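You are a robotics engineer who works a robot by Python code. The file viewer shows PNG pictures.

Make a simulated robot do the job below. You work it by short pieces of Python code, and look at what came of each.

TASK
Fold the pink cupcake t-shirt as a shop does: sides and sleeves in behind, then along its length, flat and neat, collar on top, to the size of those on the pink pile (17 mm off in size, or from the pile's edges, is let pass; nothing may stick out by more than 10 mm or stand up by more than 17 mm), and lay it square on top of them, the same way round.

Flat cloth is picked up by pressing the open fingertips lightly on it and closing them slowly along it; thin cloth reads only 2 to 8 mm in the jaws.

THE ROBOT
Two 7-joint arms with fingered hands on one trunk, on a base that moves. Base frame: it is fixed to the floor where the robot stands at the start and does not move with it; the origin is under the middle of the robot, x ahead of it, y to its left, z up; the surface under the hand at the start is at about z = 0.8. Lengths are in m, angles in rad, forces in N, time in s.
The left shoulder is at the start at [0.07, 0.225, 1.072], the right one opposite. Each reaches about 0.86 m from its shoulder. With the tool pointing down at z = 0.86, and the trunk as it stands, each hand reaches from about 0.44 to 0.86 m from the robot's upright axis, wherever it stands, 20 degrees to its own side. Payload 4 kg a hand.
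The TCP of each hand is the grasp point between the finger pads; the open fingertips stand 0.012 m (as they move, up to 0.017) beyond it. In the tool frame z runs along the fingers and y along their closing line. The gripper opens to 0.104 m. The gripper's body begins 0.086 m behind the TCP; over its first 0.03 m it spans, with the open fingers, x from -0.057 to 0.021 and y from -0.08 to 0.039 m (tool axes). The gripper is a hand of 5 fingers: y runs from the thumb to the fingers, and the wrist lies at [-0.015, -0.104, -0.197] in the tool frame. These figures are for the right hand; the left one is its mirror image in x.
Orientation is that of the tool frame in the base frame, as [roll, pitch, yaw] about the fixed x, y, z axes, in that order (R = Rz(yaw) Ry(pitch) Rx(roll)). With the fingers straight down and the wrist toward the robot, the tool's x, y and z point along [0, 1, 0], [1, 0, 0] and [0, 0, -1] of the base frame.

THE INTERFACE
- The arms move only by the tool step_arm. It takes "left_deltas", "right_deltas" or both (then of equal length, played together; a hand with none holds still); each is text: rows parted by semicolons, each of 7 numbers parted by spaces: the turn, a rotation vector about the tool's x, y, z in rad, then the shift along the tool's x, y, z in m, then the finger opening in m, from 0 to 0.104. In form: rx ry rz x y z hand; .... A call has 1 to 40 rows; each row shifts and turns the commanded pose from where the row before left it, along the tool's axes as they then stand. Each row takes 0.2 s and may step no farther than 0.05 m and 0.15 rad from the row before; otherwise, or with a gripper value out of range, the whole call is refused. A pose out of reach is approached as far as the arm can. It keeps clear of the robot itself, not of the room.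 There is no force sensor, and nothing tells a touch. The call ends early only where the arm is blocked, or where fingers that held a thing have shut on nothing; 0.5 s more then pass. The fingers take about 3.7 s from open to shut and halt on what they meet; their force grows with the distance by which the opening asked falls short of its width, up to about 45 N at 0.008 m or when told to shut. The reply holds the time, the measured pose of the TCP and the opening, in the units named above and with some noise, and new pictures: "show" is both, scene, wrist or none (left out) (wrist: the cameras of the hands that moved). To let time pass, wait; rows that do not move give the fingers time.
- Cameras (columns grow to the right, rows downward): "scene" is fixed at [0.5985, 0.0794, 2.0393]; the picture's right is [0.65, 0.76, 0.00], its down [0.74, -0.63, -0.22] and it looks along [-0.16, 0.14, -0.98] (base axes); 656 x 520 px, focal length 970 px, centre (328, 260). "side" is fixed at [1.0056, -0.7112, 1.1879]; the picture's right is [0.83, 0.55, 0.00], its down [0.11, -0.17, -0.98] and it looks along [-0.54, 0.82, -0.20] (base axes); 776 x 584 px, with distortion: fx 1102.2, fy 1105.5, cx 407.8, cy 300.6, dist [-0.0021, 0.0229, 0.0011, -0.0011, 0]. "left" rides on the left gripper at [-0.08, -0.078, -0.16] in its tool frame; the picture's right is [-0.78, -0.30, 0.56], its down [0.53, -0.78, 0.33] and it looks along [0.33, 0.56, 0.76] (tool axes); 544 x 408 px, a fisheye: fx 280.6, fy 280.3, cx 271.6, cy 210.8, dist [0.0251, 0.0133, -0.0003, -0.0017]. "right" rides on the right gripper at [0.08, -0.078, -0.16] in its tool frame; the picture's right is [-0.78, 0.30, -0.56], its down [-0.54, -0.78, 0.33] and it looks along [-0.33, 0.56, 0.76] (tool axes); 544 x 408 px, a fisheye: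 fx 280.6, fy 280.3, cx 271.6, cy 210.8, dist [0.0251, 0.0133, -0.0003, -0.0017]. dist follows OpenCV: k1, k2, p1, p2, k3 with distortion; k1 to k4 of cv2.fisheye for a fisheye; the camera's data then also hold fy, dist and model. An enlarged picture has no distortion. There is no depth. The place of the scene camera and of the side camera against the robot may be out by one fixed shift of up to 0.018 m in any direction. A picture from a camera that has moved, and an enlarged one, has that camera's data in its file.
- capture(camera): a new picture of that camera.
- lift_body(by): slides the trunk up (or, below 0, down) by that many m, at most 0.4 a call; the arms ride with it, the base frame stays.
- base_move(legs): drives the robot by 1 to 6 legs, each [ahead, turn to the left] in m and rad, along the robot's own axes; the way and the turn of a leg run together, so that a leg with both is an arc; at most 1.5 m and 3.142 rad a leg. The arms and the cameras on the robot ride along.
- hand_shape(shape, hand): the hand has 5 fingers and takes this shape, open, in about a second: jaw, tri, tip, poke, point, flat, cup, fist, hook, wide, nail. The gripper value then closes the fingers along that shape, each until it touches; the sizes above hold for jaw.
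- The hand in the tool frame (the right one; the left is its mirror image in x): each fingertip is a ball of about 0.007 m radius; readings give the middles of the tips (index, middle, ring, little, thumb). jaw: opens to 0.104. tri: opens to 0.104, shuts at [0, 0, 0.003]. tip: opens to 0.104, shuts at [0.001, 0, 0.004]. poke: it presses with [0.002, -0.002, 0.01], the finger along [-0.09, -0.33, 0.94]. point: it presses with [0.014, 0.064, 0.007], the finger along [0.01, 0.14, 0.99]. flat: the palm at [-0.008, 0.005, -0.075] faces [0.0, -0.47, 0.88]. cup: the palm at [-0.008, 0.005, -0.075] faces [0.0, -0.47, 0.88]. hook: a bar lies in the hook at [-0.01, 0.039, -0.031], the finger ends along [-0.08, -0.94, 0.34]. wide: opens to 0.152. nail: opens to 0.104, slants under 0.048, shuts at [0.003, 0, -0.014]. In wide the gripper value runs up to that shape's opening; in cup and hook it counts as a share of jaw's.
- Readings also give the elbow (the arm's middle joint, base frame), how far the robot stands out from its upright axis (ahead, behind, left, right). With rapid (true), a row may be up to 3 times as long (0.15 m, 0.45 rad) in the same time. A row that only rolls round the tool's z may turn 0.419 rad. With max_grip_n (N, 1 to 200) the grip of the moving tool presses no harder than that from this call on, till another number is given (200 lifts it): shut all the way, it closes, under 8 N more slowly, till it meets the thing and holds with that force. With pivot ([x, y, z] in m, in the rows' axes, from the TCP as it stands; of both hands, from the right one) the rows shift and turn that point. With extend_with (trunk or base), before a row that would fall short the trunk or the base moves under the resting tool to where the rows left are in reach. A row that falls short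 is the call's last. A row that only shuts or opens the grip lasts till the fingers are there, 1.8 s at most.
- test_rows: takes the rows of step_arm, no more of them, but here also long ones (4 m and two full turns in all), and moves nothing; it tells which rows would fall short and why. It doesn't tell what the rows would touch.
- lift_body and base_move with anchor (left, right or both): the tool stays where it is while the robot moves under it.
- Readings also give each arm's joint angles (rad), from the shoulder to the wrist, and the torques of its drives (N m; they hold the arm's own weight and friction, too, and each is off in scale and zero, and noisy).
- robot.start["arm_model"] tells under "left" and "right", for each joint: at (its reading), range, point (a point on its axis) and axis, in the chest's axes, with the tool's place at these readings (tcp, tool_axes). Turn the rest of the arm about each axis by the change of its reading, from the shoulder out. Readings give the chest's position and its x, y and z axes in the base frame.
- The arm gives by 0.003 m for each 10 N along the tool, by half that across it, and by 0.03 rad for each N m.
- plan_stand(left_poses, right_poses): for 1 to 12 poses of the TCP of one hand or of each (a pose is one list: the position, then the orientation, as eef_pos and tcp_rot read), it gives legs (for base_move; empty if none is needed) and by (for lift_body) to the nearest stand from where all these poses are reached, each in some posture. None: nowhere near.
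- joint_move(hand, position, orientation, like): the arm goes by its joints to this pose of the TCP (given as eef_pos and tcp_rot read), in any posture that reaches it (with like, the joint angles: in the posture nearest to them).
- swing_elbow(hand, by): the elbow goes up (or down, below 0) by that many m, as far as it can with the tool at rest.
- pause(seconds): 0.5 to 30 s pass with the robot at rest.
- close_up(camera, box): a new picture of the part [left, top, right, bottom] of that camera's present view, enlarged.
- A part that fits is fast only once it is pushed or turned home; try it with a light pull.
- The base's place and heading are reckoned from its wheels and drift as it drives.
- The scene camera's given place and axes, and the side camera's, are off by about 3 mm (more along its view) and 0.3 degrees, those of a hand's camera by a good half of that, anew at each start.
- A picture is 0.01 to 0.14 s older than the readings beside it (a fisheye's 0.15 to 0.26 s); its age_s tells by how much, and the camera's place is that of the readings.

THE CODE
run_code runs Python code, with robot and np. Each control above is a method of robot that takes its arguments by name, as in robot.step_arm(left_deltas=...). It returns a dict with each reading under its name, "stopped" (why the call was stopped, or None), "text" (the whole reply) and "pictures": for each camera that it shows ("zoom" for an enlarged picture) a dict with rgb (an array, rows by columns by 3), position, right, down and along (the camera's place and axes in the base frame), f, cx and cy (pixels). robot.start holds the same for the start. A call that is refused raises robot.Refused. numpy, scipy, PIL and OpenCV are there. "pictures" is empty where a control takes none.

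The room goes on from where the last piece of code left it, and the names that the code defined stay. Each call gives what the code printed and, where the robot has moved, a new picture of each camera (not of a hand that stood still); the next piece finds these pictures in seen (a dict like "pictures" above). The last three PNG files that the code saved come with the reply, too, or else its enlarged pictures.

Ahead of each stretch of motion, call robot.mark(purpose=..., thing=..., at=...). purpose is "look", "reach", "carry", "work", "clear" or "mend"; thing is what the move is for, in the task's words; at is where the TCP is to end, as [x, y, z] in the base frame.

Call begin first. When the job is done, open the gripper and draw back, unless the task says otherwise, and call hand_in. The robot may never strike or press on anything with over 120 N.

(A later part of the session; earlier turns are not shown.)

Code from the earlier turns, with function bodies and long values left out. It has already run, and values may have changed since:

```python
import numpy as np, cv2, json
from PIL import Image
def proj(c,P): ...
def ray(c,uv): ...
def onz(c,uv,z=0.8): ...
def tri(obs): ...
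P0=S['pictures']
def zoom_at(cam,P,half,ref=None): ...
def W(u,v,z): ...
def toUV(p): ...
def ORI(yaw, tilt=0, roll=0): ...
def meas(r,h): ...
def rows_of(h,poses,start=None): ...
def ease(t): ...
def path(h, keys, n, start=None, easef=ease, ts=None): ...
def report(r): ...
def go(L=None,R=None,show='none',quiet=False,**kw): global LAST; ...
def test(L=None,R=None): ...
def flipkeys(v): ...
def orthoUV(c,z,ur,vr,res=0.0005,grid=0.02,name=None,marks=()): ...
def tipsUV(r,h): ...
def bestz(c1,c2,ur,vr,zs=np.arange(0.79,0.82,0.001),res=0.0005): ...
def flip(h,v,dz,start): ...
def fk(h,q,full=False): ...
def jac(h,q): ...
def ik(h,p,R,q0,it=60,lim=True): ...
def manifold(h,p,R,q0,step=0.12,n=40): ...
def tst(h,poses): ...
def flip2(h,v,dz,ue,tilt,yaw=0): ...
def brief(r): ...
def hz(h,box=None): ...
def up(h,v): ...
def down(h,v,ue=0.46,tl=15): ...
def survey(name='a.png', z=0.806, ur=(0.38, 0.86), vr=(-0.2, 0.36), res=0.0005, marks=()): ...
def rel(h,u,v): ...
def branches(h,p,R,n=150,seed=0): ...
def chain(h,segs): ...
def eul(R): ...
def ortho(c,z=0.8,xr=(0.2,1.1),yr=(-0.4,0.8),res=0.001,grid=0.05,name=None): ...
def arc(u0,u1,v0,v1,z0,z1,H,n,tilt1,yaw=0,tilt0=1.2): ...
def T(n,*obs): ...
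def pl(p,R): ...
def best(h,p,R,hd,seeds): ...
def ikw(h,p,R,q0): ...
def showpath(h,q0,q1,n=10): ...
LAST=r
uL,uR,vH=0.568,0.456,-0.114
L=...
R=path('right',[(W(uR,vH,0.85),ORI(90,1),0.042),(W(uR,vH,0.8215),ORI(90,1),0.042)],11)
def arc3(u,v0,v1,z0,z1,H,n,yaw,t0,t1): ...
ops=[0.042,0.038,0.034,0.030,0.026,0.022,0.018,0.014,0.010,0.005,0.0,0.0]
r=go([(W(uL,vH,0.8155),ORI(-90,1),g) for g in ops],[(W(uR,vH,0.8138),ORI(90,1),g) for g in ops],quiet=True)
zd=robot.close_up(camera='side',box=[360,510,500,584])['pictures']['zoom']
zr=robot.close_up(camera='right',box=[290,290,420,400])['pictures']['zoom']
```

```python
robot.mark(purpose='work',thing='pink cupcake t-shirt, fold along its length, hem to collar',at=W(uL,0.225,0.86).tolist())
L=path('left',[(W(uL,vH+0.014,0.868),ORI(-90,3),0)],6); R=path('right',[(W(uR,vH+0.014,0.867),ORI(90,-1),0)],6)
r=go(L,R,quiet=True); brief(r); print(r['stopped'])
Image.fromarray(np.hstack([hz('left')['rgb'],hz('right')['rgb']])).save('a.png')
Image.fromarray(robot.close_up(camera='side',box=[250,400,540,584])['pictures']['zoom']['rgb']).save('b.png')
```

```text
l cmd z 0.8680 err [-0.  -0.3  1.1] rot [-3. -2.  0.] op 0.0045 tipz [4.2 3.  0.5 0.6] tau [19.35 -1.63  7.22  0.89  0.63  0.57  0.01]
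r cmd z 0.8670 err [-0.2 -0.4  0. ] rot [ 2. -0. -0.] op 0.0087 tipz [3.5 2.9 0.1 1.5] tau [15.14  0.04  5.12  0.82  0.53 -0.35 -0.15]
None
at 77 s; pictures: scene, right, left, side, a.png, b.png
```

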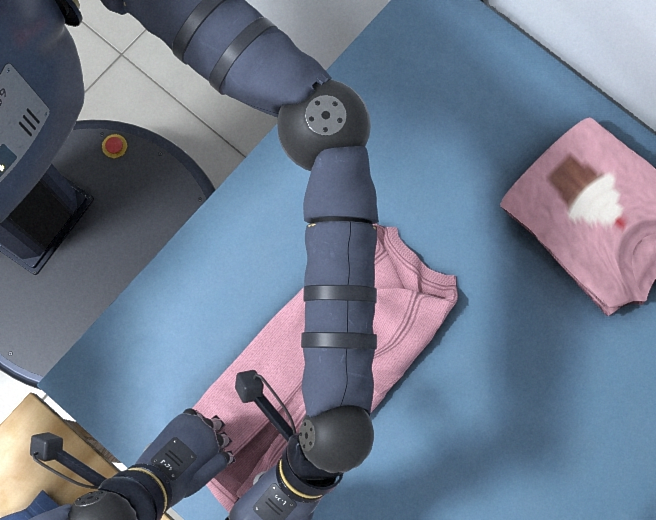

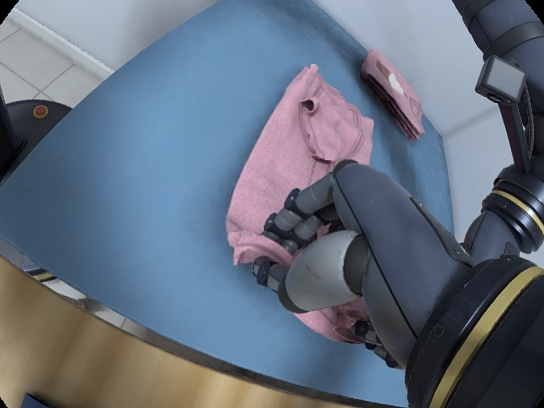

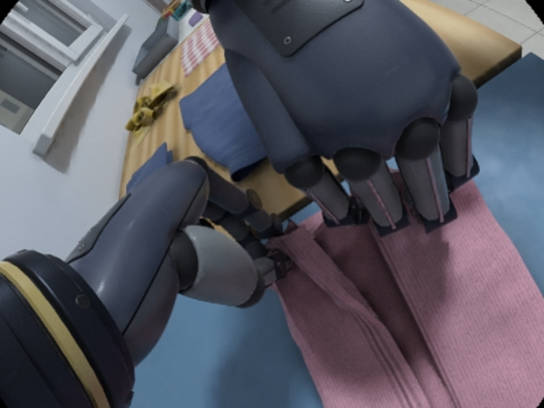

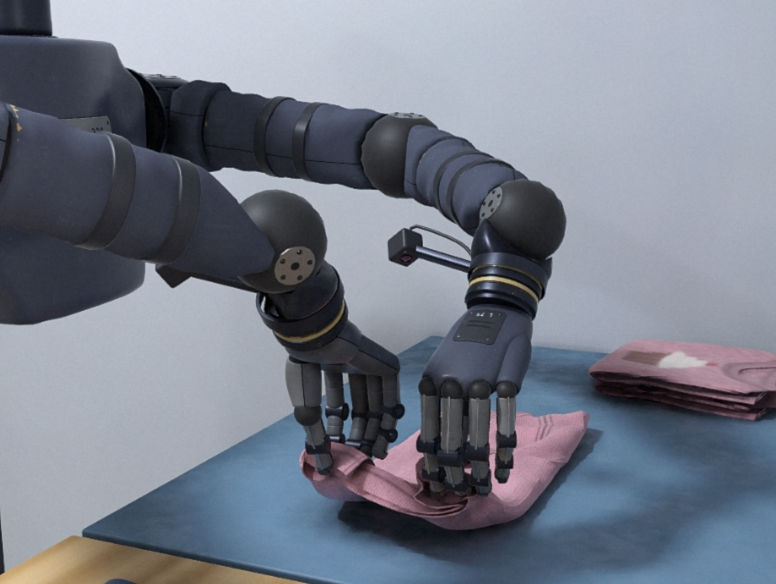

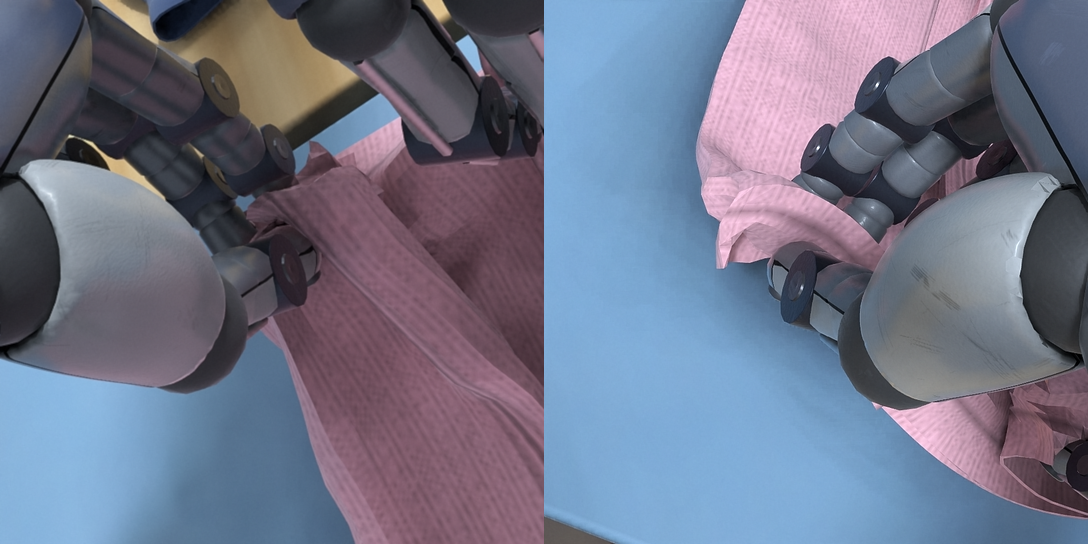

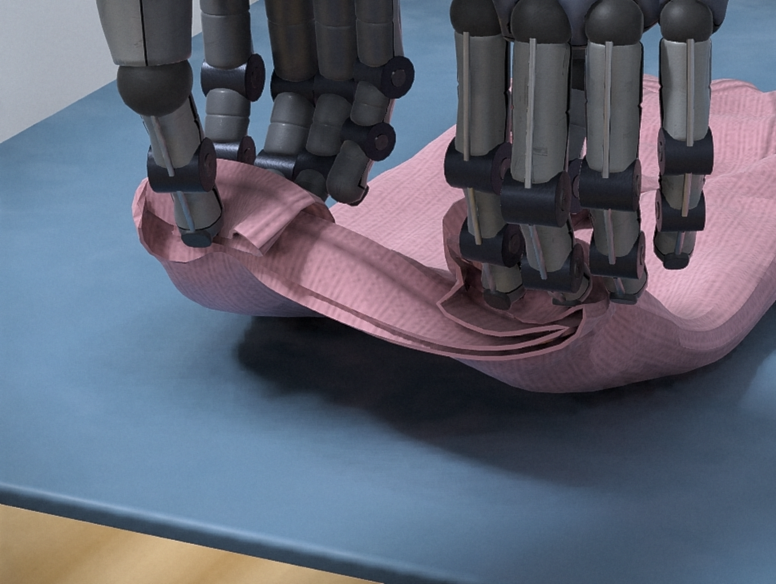

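```python
def fold3(h,u,yaw,t1,dv):
    ks=[(-0.06,0.93,0.2),(0.0,0.962,0.35),(0.06,0.968,0.5),(0.13,0.945,0.7),(0.185,0.903,0.9),(0.208,0.868,1.0)]
    return path(h,[(W(u,v+dv*s,z),ORI(yaw,t1*s),0) for v,z,s in ks],24,easef=lambda t:0.4*t+0.6*ease(t))
L=fold3('left',uL,-90,22,0.004); R=fold3('right',uR,90,-20,0.0)
a,b=tst('left',L),tst('right',R); print(a,b)
if a==b=='OK':
    r=go(L,R); zc=survey(ur=(0.38,0.70))
    Image.fromarray(robot.close_up(camera='side',box=[340,340,660,540])['pictures']['zoom']['rgb']).save('b.png')
```

```text
OK row 11, 12, 13, 14, 15, 16, 17, 18, 19, 20, 21 (row 11: the arm would meet the other arm; short by 0.016 m and 0.017 rad; the last
at 77 s; pictures: scene, side
```

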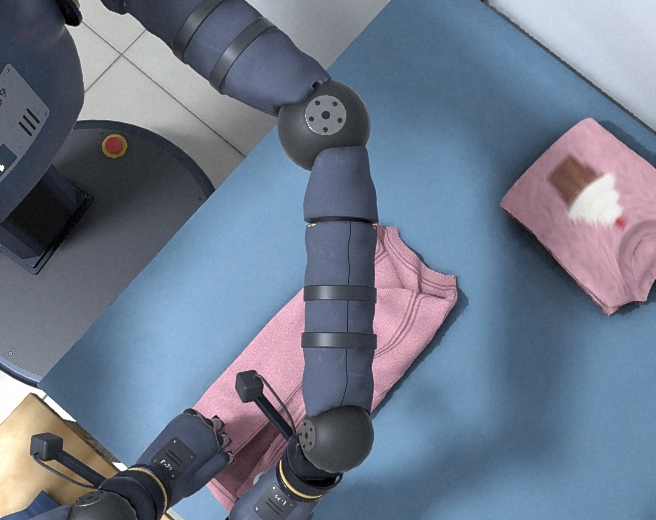

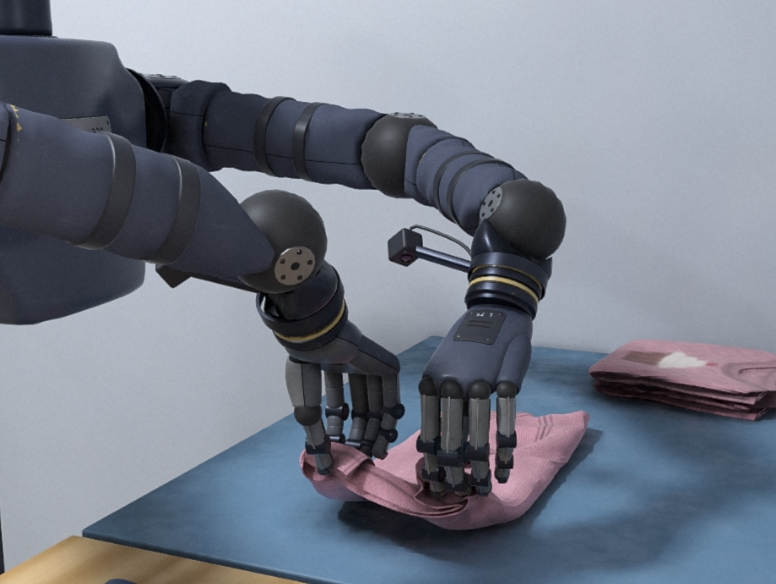

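```python
def tst2(L,R):
    t=robot.test_rows(left_deltas=rows_of('left',L),right_deltas=rows_of('right',R))['text']
    return 'OK' if t.startswith('every') else t
a=tst2(L,R); print(a)
if a=='OK':
    r=go(L,R); zc=survey(ur=(0.38,0.70))
    Image.fromarray(robot.close_up(camera='side',box=[340,340,660,540])['pictures']['zoom']['rgb']).save('b.png')
```

```text
OK
t 82.4 stopped None
left uvz [0.568 0.211 0.867] err mm [-0.4 -0.7 -0.7] rot err [ 0.001 -0.001 -0.005] open 0.0027 elbow [0.281 0.446 1.048]
   q [1.255, 0.653, -1.353, 1.063, 2.375, -1.281, -1.511] tau [19.45, 1.46, 7.08, 2.58, 0.96, 0.2, 0.03]
   tips [[-0.0093, 0.0109, 0.0055], [0.0112, 0.0083, 0.0025], [0.0277, 0.0016, 0.0012], [-0.004, -0.0027, 0.0009]] low z [0.859 0.861 0.86  0.874 0.859]
right uvz [0.456 0.208 0.867] err mm [ 0.2  0.2 -0.8] rot err [-0.     0.001  0.003] open 0.0081 elbow [ 0.41  -0.118  1.163]
   q [1.696, -0.12, -1.874, 1.243, -1.299, 1.019, 2.991] tau [19.86, 1.86, 5.39, -0.36, 0.14, -0.32, -0.07]
   tips [[0.0055, 0.0133, 0.0043], [-0.0125, 0.0108, 0.0029], [-0.028, 0.007, 0.0001], [0.0011, -0.005, 0.0015]] low z [0.852 0.854 0.858 0.869 0.861]
at 82 s; pictures: scene, right, left, side, a.png, b.png
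```

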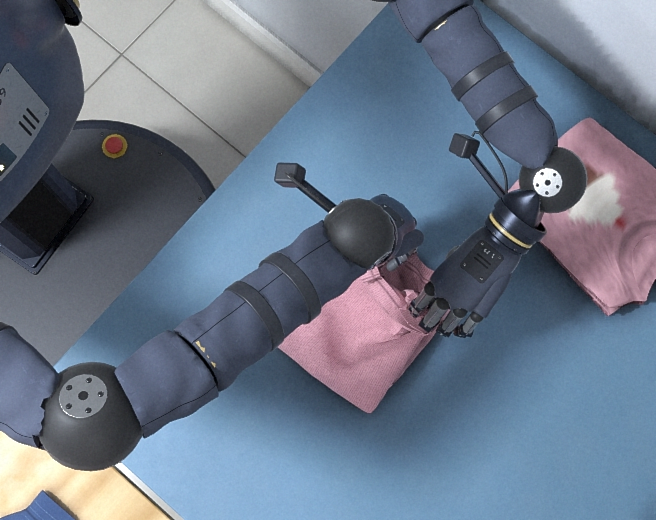

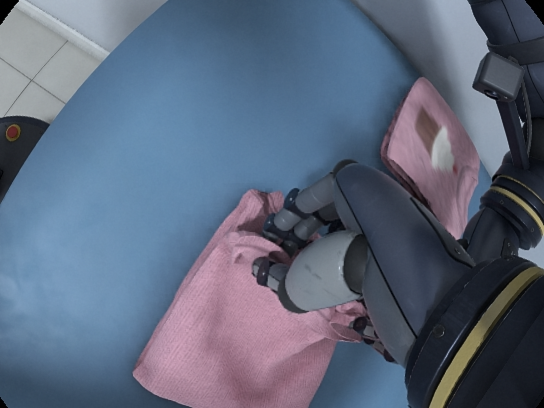

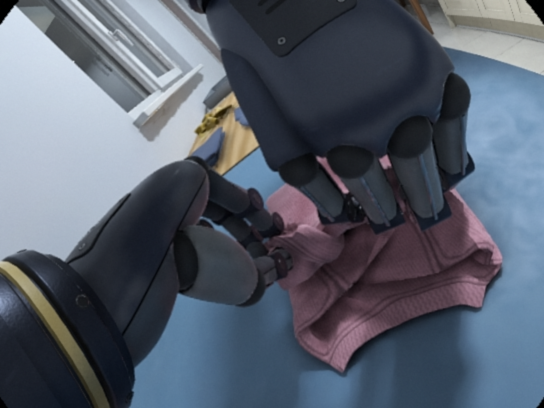

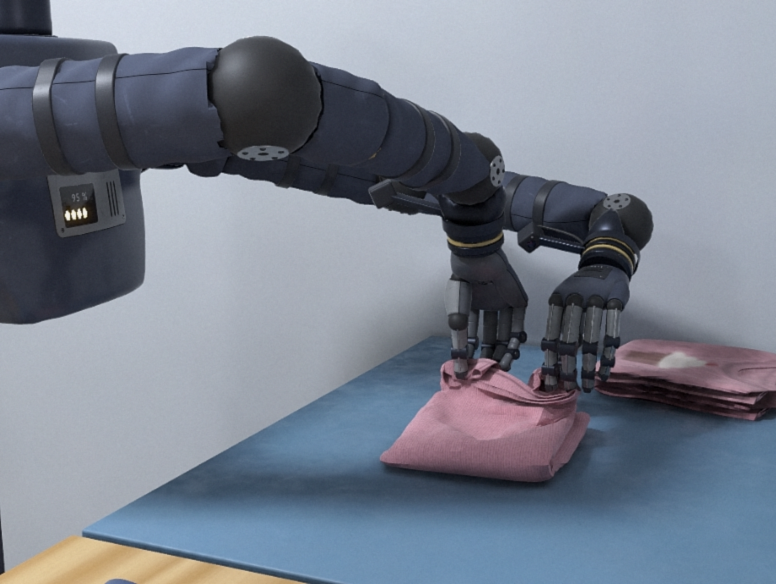

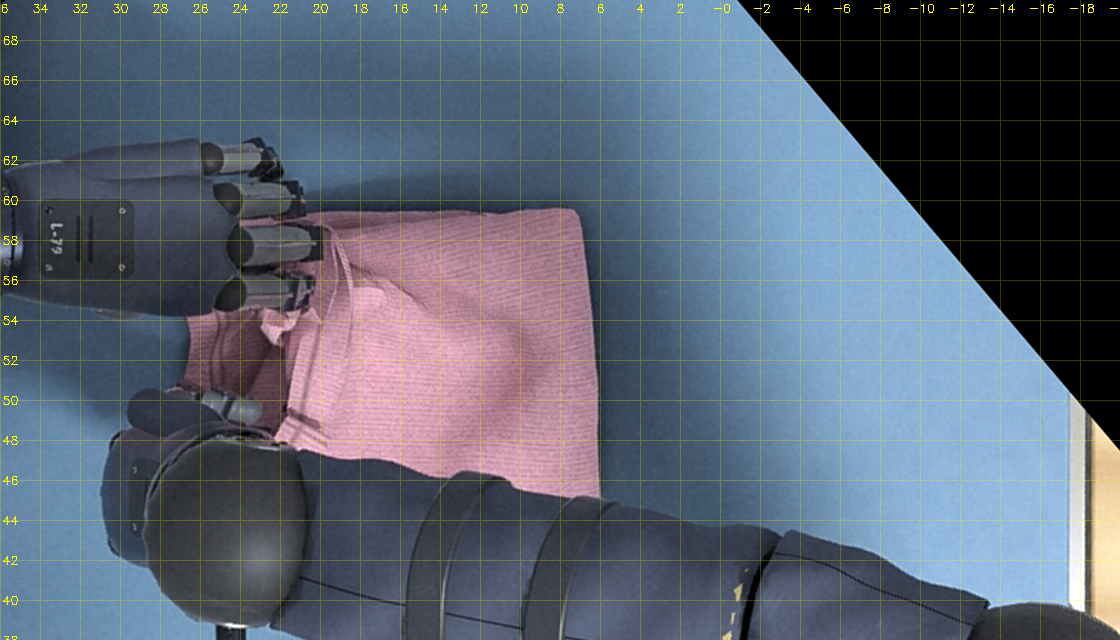

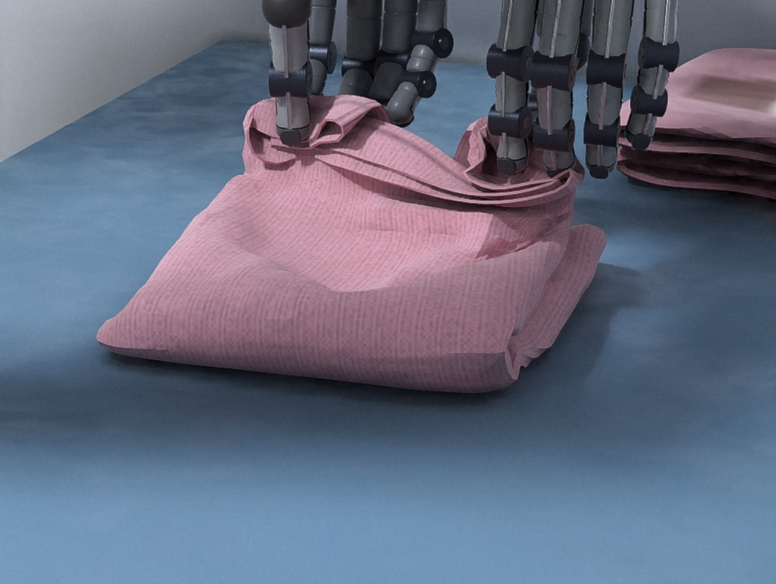

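```python
P8=dict(seen)
for n,uv in [('tip far',(342,371)),('tip near',(481,306))]: print(n,toUV(onz(P8['left'],np.array(uv,float),0.806)))
L=path('left',[(W(uL+0.002,0.208,0.85),ORI(-90,26),0)],5); R=path('right',[(W(uR,0.216,0.85),ORI(90,-22),0)],5)
a=tst2(L,R); print(a)
if a=='OK':
    r=go(L,R); zc=survey(ur=(0.38,0.70))
    Image.fromarray(robot.close_up(camera='side',box=[340,340,660,540])['pictures']['zoom']['rgb']).save('b.png')
```

```text
tip far [0.564 0.278 0.806]
tip near [0.464 0.279 0.806]
OK
t 83.8 stopped None
left uvz [0.57  0.207 0.85 ] err mm [-0.4 -0.8 -0.2] rot err [ 0.003 -0.    -0.006] open 0.0027 elbow [0.282 0.439 1.03 ]
   q [1.201, 0.623, -1.323, 0.997, 2.421, -1.297, -1.585] tau [18.96, 1.55, 6.68, 2.58, 1.12, 0.05, 0.02]
   tips [[-0.0087, 0.0121, 0.0043], [0.0112, 0.0083, 0.0025], [0.0277, 0.0016, 0.0012], [-0.004, -0.0027, 0.0009]] low z [0.844 0.844 0.842 0.857 0.841]
right uvz [0.456 0.216 0.85 ] err mm [ 0.2  0.3 -0.4] rot err [-0.001 -0.001  0.003] open 0.0078 elbow [ 0.409 -0.108  1.127]
   q [1.583, -0.154, -1.773, 1.169, -1.443, 1.126, 2.997] tau [19.91, 1.39, 5.51, 0.54, 0.25, -0.29, -0.11]
   tips [[0.0055, 0.0133, 0.0043], [-0.0113, 0.0112, 0.0029], [-0.028, 0.007, 0.0001], [0.0011, -0.005, 0.0015]] low z [0.834 0.836 0.84  0.851 0.843]
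at 84 s; pictures: scene, right, left, side, a.png, b.png
```

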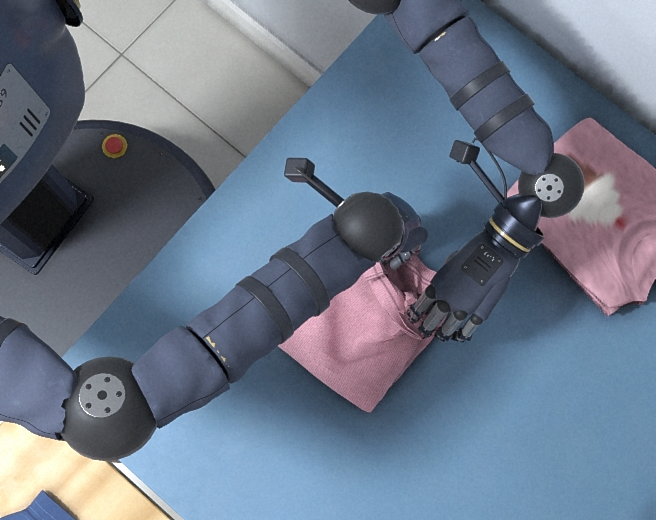

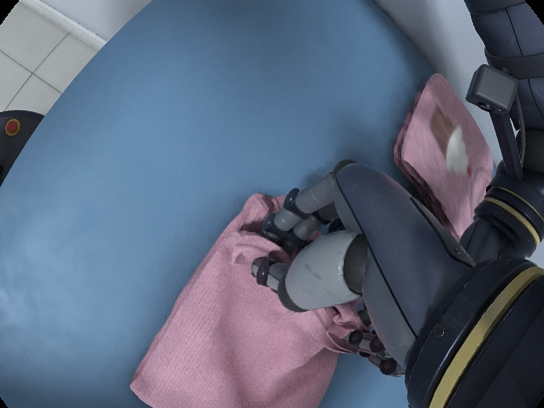

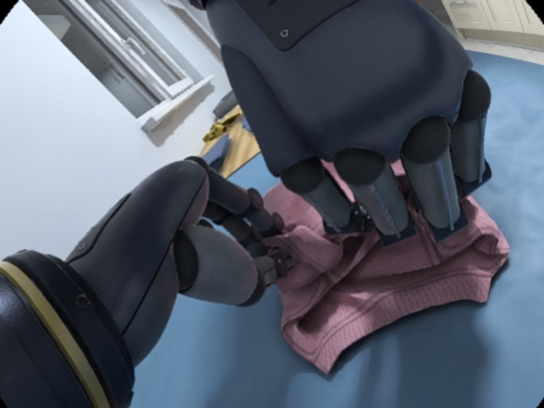

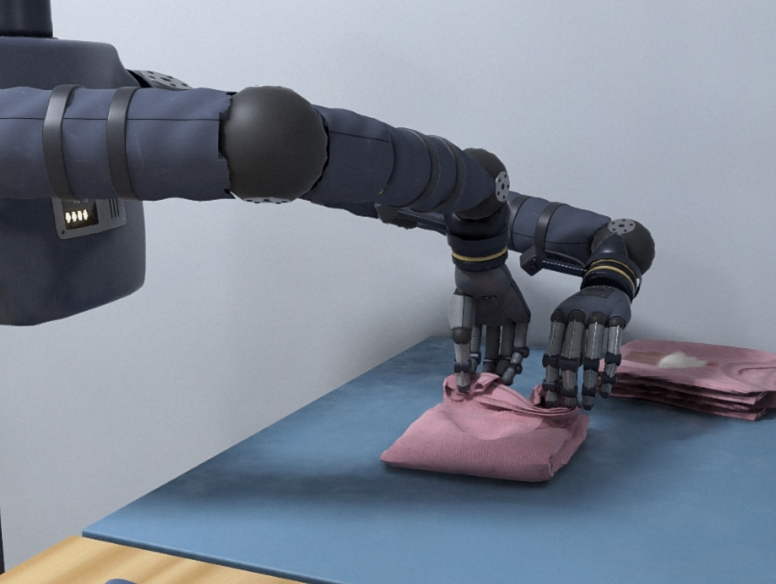

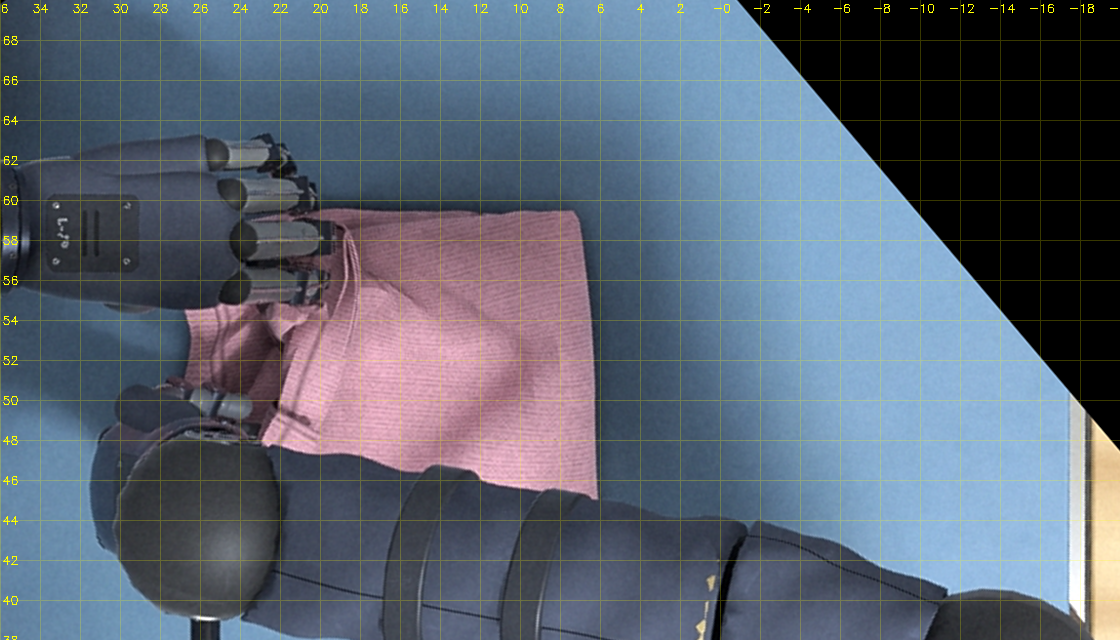

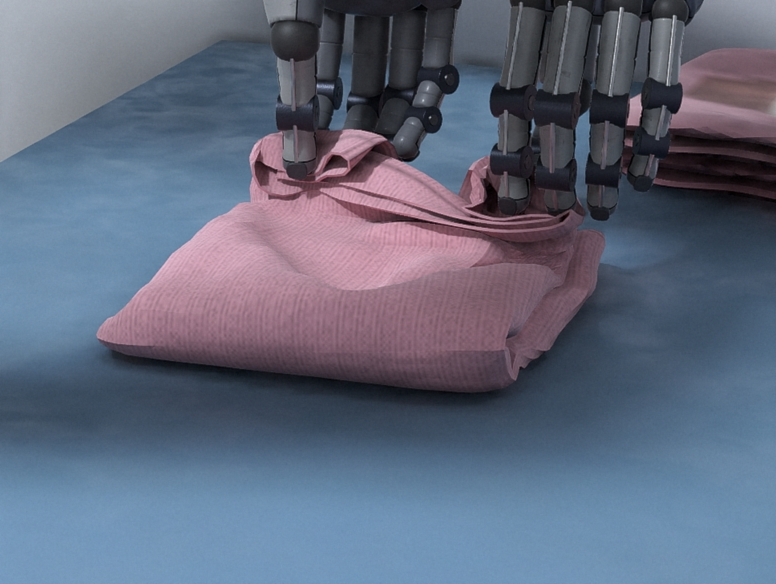

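```python
L=[(W(uL+0.002,v,z),ORI(-90,t),g) for v,z,t,g in [(0.212,0.850,24,0.012),(0.219,0.849,20,0.022),(0.228,0.848,15,0.032),(0.238,0.847,10,0.036),(0.250,0.846,6,0.036),(0.263,0.846,3,0.036),(0.276,0.846,2,0.036),(0.288,0.848,1,0.036),(0.297,0.856,0,0.036),(0.302,0.875,0,0.036),(0.303,0.90,0,0.036)]]
R=[(W(uR,v,z),ORI(90,t),g) for v,z,t,g in [(0.220,0.851,-20,0.016),(0.227,0.851,-16,0.024),(0.236,0.850,-12,0.032),(0.246,0.848,-8,0.036),(0.257,0.847,-5,0.036),(0.268,0.846,-3,0.036),(0.280,0.846,-2,0.036),(0.291,0.848,-1,0.036),(0.299,0.856,0,0.036),(0.303,0.875,0,0.036),(0.303,0.90,0,0.036)]]
a=tst2(L,R); print(a)
if a=='OK':
    robot.mark(purpose='clear',thing='pink cupcake t-shirt, let go of the hem and stroke it flat',at=L[-1][0].tolist())
    r=go(L,R); zc=survey(ur=(0.38,0.70))
    Image.fromarray(robot.close_up(camera='side',box=[340,340,660,540])['pictures']['zoom']['rgb']).save('b.png')
```

```text
OK
t 86.5 stopped None
left uvz [0.569 0.303 0.899] err mm [-1.   0.1 -0.5] rot err [-0.    -0.002 -0.004] open 0.0354 elbow [0.278 0.462 1.105]
   q [1.478, 0.712, -1.497, 1.075, 2.136, -1.408, -1.386] tau [18.94, 0.39, 7.5, 1.22, 0.83, 0.11, 0.02]
   tips [[-0.006, 0.0249, 0.0037], [0.011, 0.0252, 0.003], [0.0285, 0.0249, -0.0003], [0.0008, -0.0257, 0.0032]] low z [0.889 0.889 0.893 0.904 0.889]
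right uvz [0.456 0.303 0.9  ] err mm [-0.   0.2  0.1] rot err [-0.002  0.002 -0.   ] open 0.0357 elbow [ 0.407 -0.106  1.097]
   q [1.473, -0.157, -1.534, 1.152, -1.571, 0.939, 2.964] tau [18.93, 0.44, 5.8, 1.0, 0.24, -0.51, -0.14]
   tips [[0.0052, 0.0256, 0.004], [-0.0113, 0.0248, 0.0036], [-0.0281, 0.0244, -0.0003], [0.0001, -0.0255, 0.002]] low z [0.889 0.889 0.893 0.905 0.891]
at 86 s; pictures: scene, right, left, side, a.png, b.png
```

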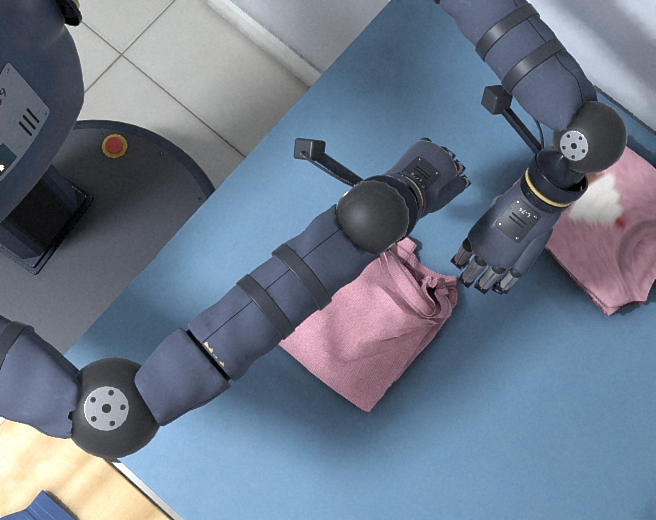

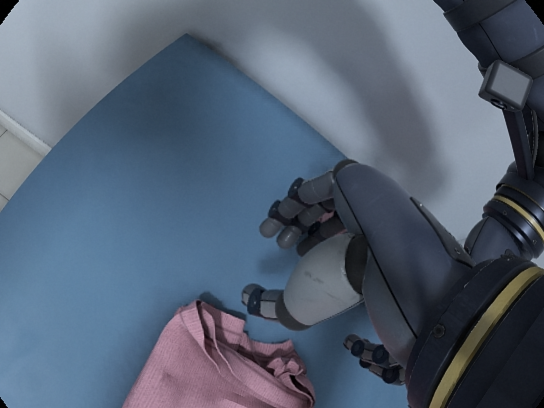

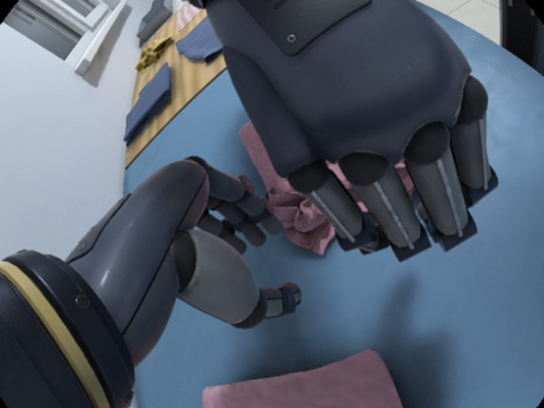

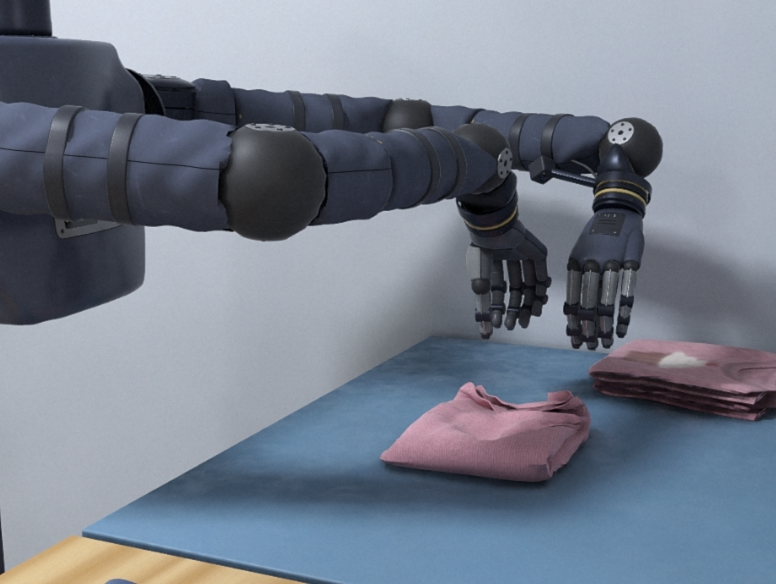

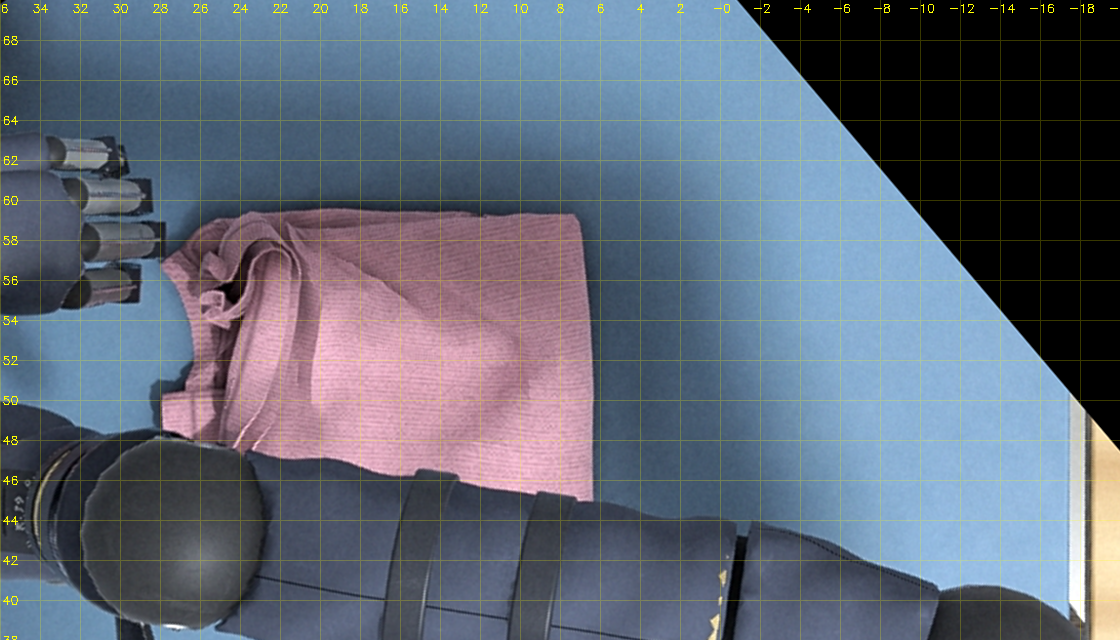

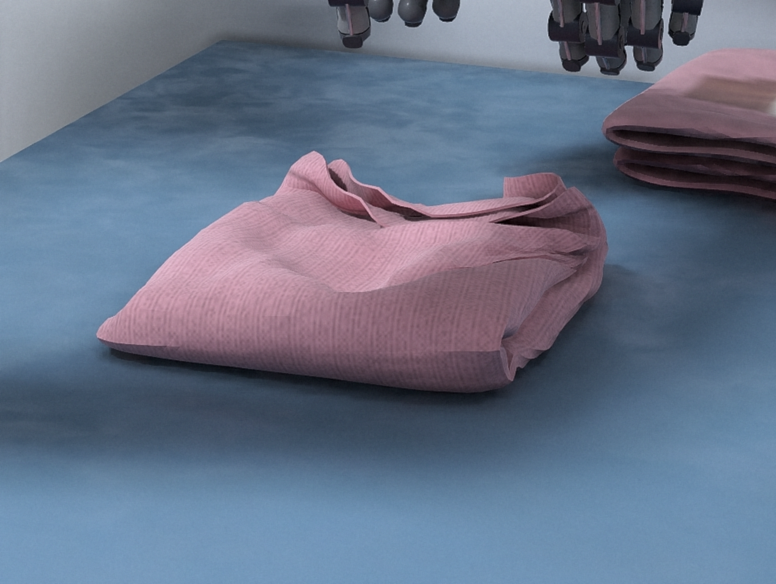

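```python
P9=dict(seen)
zs=robot.close_up(camera='scene',box=[350,225,480,345])['pictures']['zoom']
zd=robot.close_up(camera='side',box=[440,365,610,465])['pictures']['zoom']
zr=robot.close_up(camera='right',box=[150,275,330,408])['pictures']['zoom']
zl=robot.close_up(camera='left',box=[230,110,420,280])['pictures']['zoom']
Image.fromarray(zs['rgb']).resize((984,780),Image.LANCZOS).save('a.png');Image.fromarray(zd['rgb']).save('b.png');Image.fromarray(np.hstack([zl['rgb'],zr['rgb']])).resize((1632,816),Image.LANCZOS).save('c.png')
```

```text
at 86 s; pictures: a.png, b.png, c.png
```

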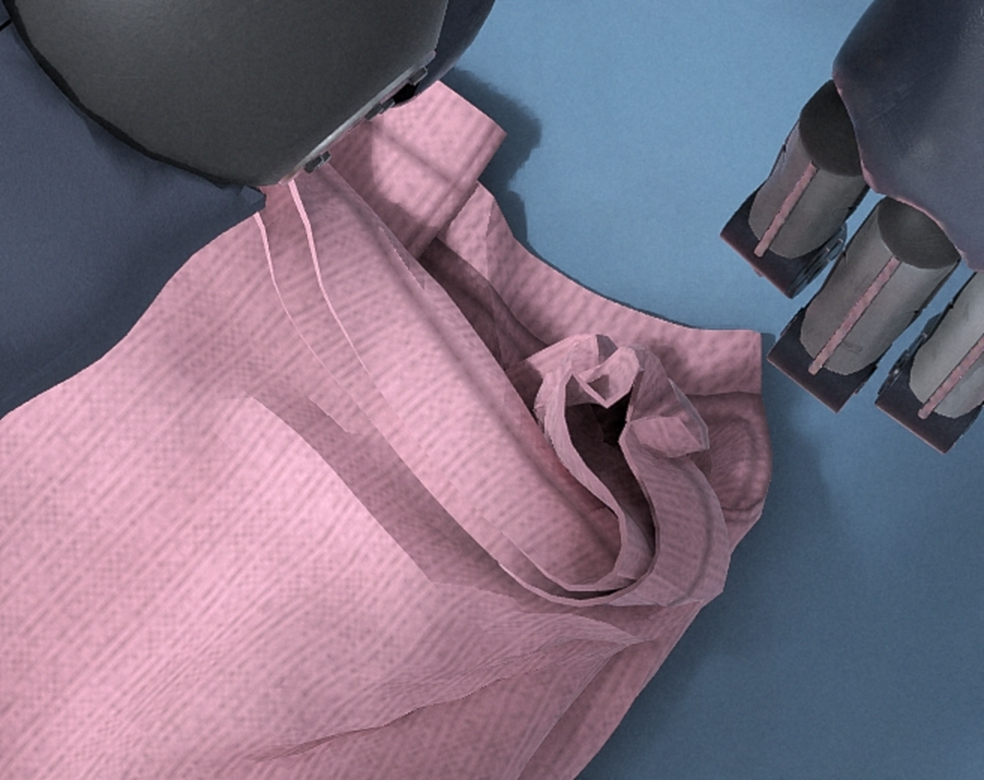

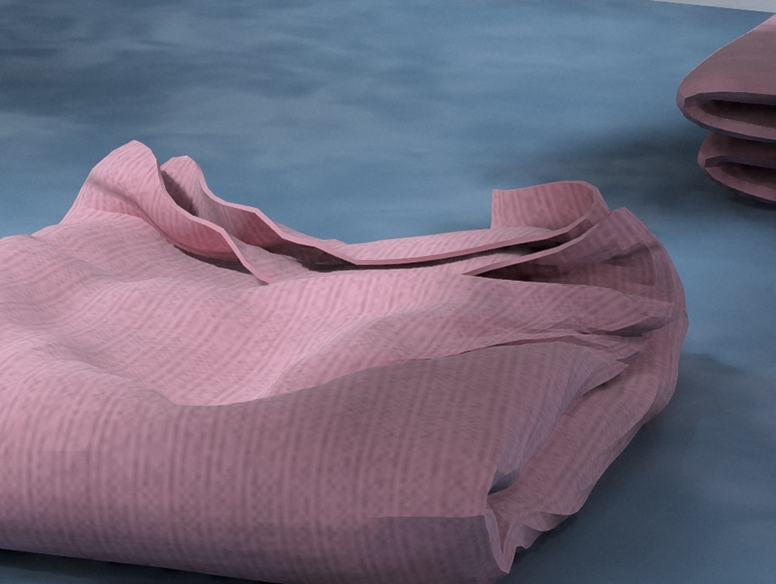

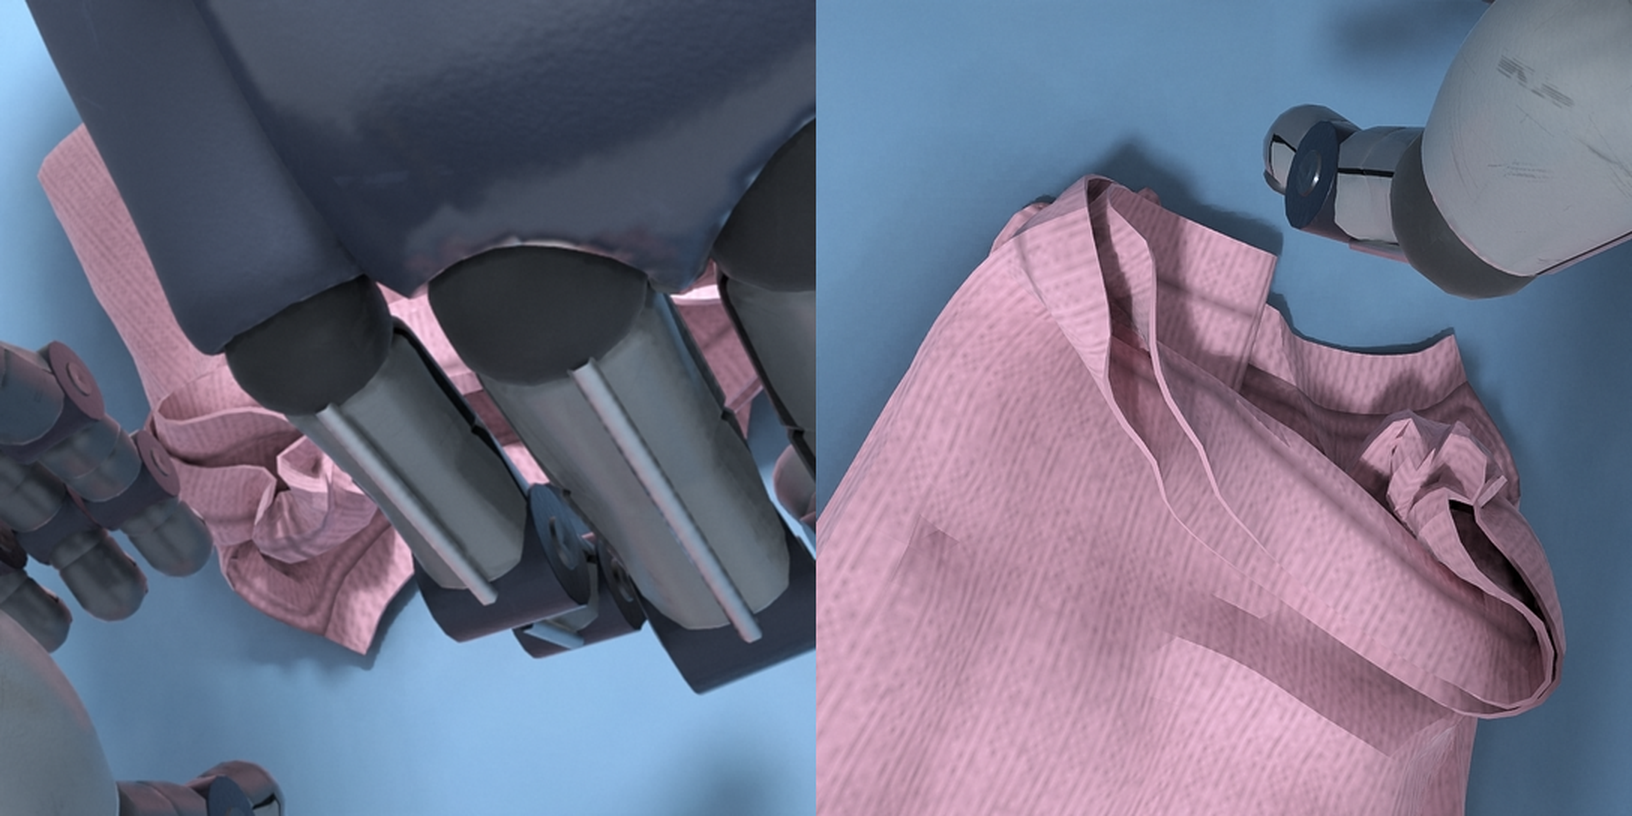

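```python
def heightmap(c1,c2,ur,vr,zs=np.arange(0.80,0.875,0.001),res=0.0005,win=21,off2=np.zeros(3)):
    c2=dict(c2); c2['position']=c2['position']+off2
    best=None; sc=[]
    def prep(c,z):
        g=cv2.cvtColor(orthoUV(c,z,ur,vr,res,0),cv2.COLOR_RGB2GRAY).astype(np.float32)
        return cv2.GaussianBlur(g,(0,0),0.8)-cv2.GaussianBlur(g,(0,0),5)
    for z in zs:
        a,b=prep(c1,z),prep(c2,z); bl=lambda x:cv2.GaussianBlur(x,(0,0),win/3)
        sc.append(bl(a*b)/np.sqrt(bl(a*a)*bl(b*b)+1e-3))
    sc=np.array(sc); return zs[sc.argmax(0)],sc.max(0)
s=1/1.5
def cz(x,y): return ((x-816)/1.5,y/1.5)
T('flap1 corner',(zs,(506*s,133*s)),(zr,cz(1274,254)))
T('collar tip far',(zs,(760*s,333*s)),(zr,cz(1455,335)),(zl,(363/1.5,655/1.5)))
T('flap2 crumple',(zs,(600*s,336*s)),(zr,cz(1408,412)))
T('curl far',(zs,(585*s,604*s)),(zr,cz(1490,715)))
T('curl mid',(zs,(500*s,563*s)),(zr,cz(1400,677)))
T('shadow corner',(zs,(430*s,580*s)),(zr,cz(1392,755)))
T('shadow corner2',(zs,(252*s,392*s)),(zr,cz(1175,637)))
T('hem near',(zs,(294*s,181*s)),(zr,cz(1160,375)))
```

```text
flap1 corner [0.504 0.28  0.806] [[1.8, -2.2], [-1.1, 2.1]]
collar tip far [0.566 0.28  0.807] [[-4.1, -5.7], [-0.3, 5.4], [-1.4, 5.2]]
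flap2 crumple [0.545 0.256 0.822] [[2.8, -2.8], [-1.6, 3.1]]
curl far [0.576 0.208 0.837] [[-2.8, 1.8], [1.5, -3.1]]
curl mid [0.559 0.207 0.825] [[1.0, -0.7], [-0.7, 1.1]]
shadow corner [0.551 0.195 0.837] [[4.2, -2.5], [-2.8, 4.8]]
shadow corner2 [0.501 0.202 0.827] [[1.5, -0.7], [-1.3, 1.5]]
hem near [0.479 0.242 0.82 ] [[4.7, -3.5], [-3.6, 4.9]]
at 86 s; pictures: none, as the robot has not moved
```

```python
true=np.array([[0.583,0.192,0.808],[0.540,0.186,0.808],[0.544,0.295,0.808]])
sd=np.array([[0.5805,0.206,0.806],[0.535,0.2025,0.806],[0.541,0.308,0.806]])
offs=[]
for t_,s_ in zip(true,sd):
    d=s_-P0['side']['position']; d/=np.linalg.norm(d); e=t_-s_; offs.append(e-d*(e@d))
OFF={'side':np.mean(offs,0),'scene':np.array([0.0017,-0.0015,0])}; print(offs,OFF)
def cal(c,k): c=dict(c); c['position']=c['position']+OFF[k]; return c
ZS,ZD=cal(zs,'scene'),cal(zd,'side')
T('near hem peak',(ZD,(135,141)),(zr,cz(1090,177)))
T('curl near low',(ZD,(268,283)),(zr,cz(1165,505)),(ZS,(280*s,305*s)))
T('curl inner mid',(ZD,(420,262)),(ZS,(500*s,532*s)))
T('curl far',(ZD,(625,209)),(ZS,(610*s,603*s)),(zr,cz(1530,708)))
T('crumple top',(ZD,(497,191)),(ZS,(572*s,378*s)))
T('top ridge far',(ZD,(668,301)),(ZS,(655*s,641*s)))
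T('top ridge',(ZD,(465,275)),(ZS,(430*s,580*s)))
zs2=cal(robot.close_up(camera='scene',box=[275,260,445,420])['pictures']['zoom'],'scene')
zd2=cal(robot.close_up(camera='side',box=[370,370,600,500])['pictures']['zoom'],'side')
Image.fromarray(zs2['rgb']).save('a.png');Image.fromarray(zd2['rgb']).save('b.png')
```

```text
[array([-0.003, -0.002, -0.003]), array([-0.002, -0.003, -0.004]), array([-0.002, -0.002, -0.002])] {'side': array([-0.002, -0.002, -0.003]), 'scene': array([ 0.002, -0.002,  0.   ])}
near hem peak [0.442 0.272 0.835] [[-1.7, 0.7], [1.5, -0.1]]
curl near low [0.494 0.221 0.819] [[-8.1, 5.1], [2.8, 7.0], [5.9, -6.0]]
curl inner mid [0.548 0.205 0.837] [[39.1, 0.6], [-28.8, -11.6]]
curl far [0.582 0.211 0.849] [[-15.1, 14.0], [5.2, -6.1], [11.8, 6.8]]
crumple top [0.548 0.238 0.845] [[3.7, 0.2], [-2.8, -1.1]]
top ridge far [0.594 0.212 0.831] [[-6.4, 0.0], [4.5, 2.1]]
top ridge [0.553 0.192 0.838] [[-2.9, 0.0], [2.0, 0.9]]
at 86 s; pictures: a.png, b.png
```

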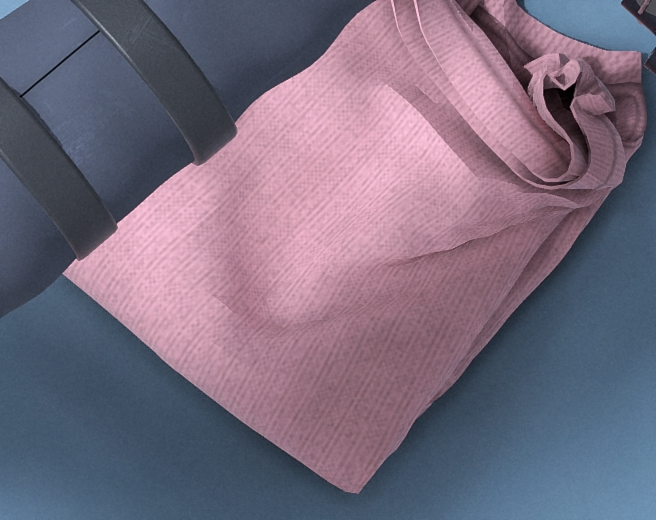

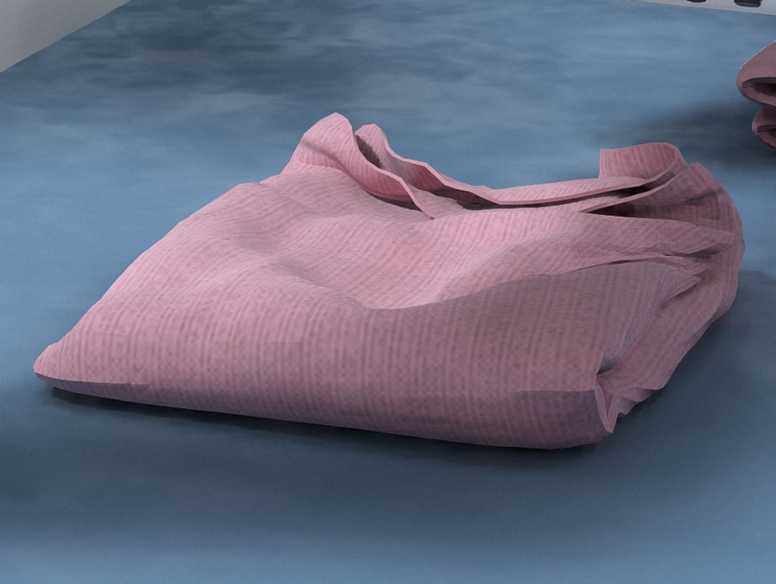

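```python
R=path('right',[(W(0.458,0.16,0.885),ORI(90,0),0.036),(W(0.458,0.118,0.86),ORI(90,1),0.036),(W(0.458,0.115,0.829),ORI(90,1),0.036)],11)
L=path('left',[(W(0.553,0.21,0.885),ORI(-90,0),0.012),(W(0.549,0.172,0.866),ORI(-90,0),0.004),(W(0.549,0.170,0.842),ORI(-90,0),0.004)],11)
L2=path('left',[(W(0.549,0.21,0.840),ORI(-90,0),0.004),(W(0.549,0.285,0.838),ORI(-90,0),0.004)],10,start=L[-1])
L2+=path('left',[(W(0.553,0.297,0.855),ORI(-90,0),0.004),(W(0.57,0.30,0.89),ORI(-90,0),0.004)],4,start=L2[-1])
a=tst2(L+L2,R+[R[-1]]*len(L2)); print(a)
if a=='OK':
    robot.mark(purpose='mend',thing='pink cupcake t-shirt, stroke the curled hem flat',at=L2[9][0].tolist())
    r=go(L+L2,R+[R[-1]]*len(L2)); zc=survey(ur=(0.38,0.70))
    Image.fromarray(robot.close_up(camera='side',box=[340,340,660,540])['pictures']['zoom']['rgb']).save('b.png')
    Image.fromarray(robot.close_up(camera='left',box=[230,110,460,340])['pictures']['zoom']['rgb']).save('c.png')
```

```text
OK
t 92.0 stopped None
left uvz [0.57  0.299 0.89 ] err mm [-0.5 -0.9 -0.1] rot err [-0.002 -0.002 -0.004] open 0.0027 elbow [0.279 0.461 1.099]
   q [1.452, 0.705, -1.482, 1.077, 2.121, -1.396, -1.388] tau [18.47, 0.97, 7.09, 1.45, 0.76, 0.26, 0.04]
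   tips [[-0.0059, 0.0089, 0.0047], [0.0107, 0.0087, 0.0045], [0.0284, 0.0091, 0.0003], [0.0003, -0.0088, 0.0029]] low z [0.878 0.878 0.883 0.894 0.88 ]
right uvz [0.458 0.115 0.829] err mm [ 0.4 -0.1 -0. ] rot err [-0.    -0.     0.002] open 0.0357 elbow [ 0.395 -0.294  1.01 ]
   q [1.168, 0.41, -1.382, 1.716, -1.794, 0.991, 2.913] tau [17.89, 0.53, 5.99, 3.13, 0.28, -0.6, -0.15]
   tips [[0.0052, 0.0256, 0.004], [-0.0113, 0.0248, 0.0036], [-0.0281, 0.0244, -0.0003], [0.0001, -0.0255, 0.002]] low z [0.819 0.819 0.823 0.834 0.82 ]
at 92 s; pictures: scene, right, left, side, a.png, b.png, c.png
```

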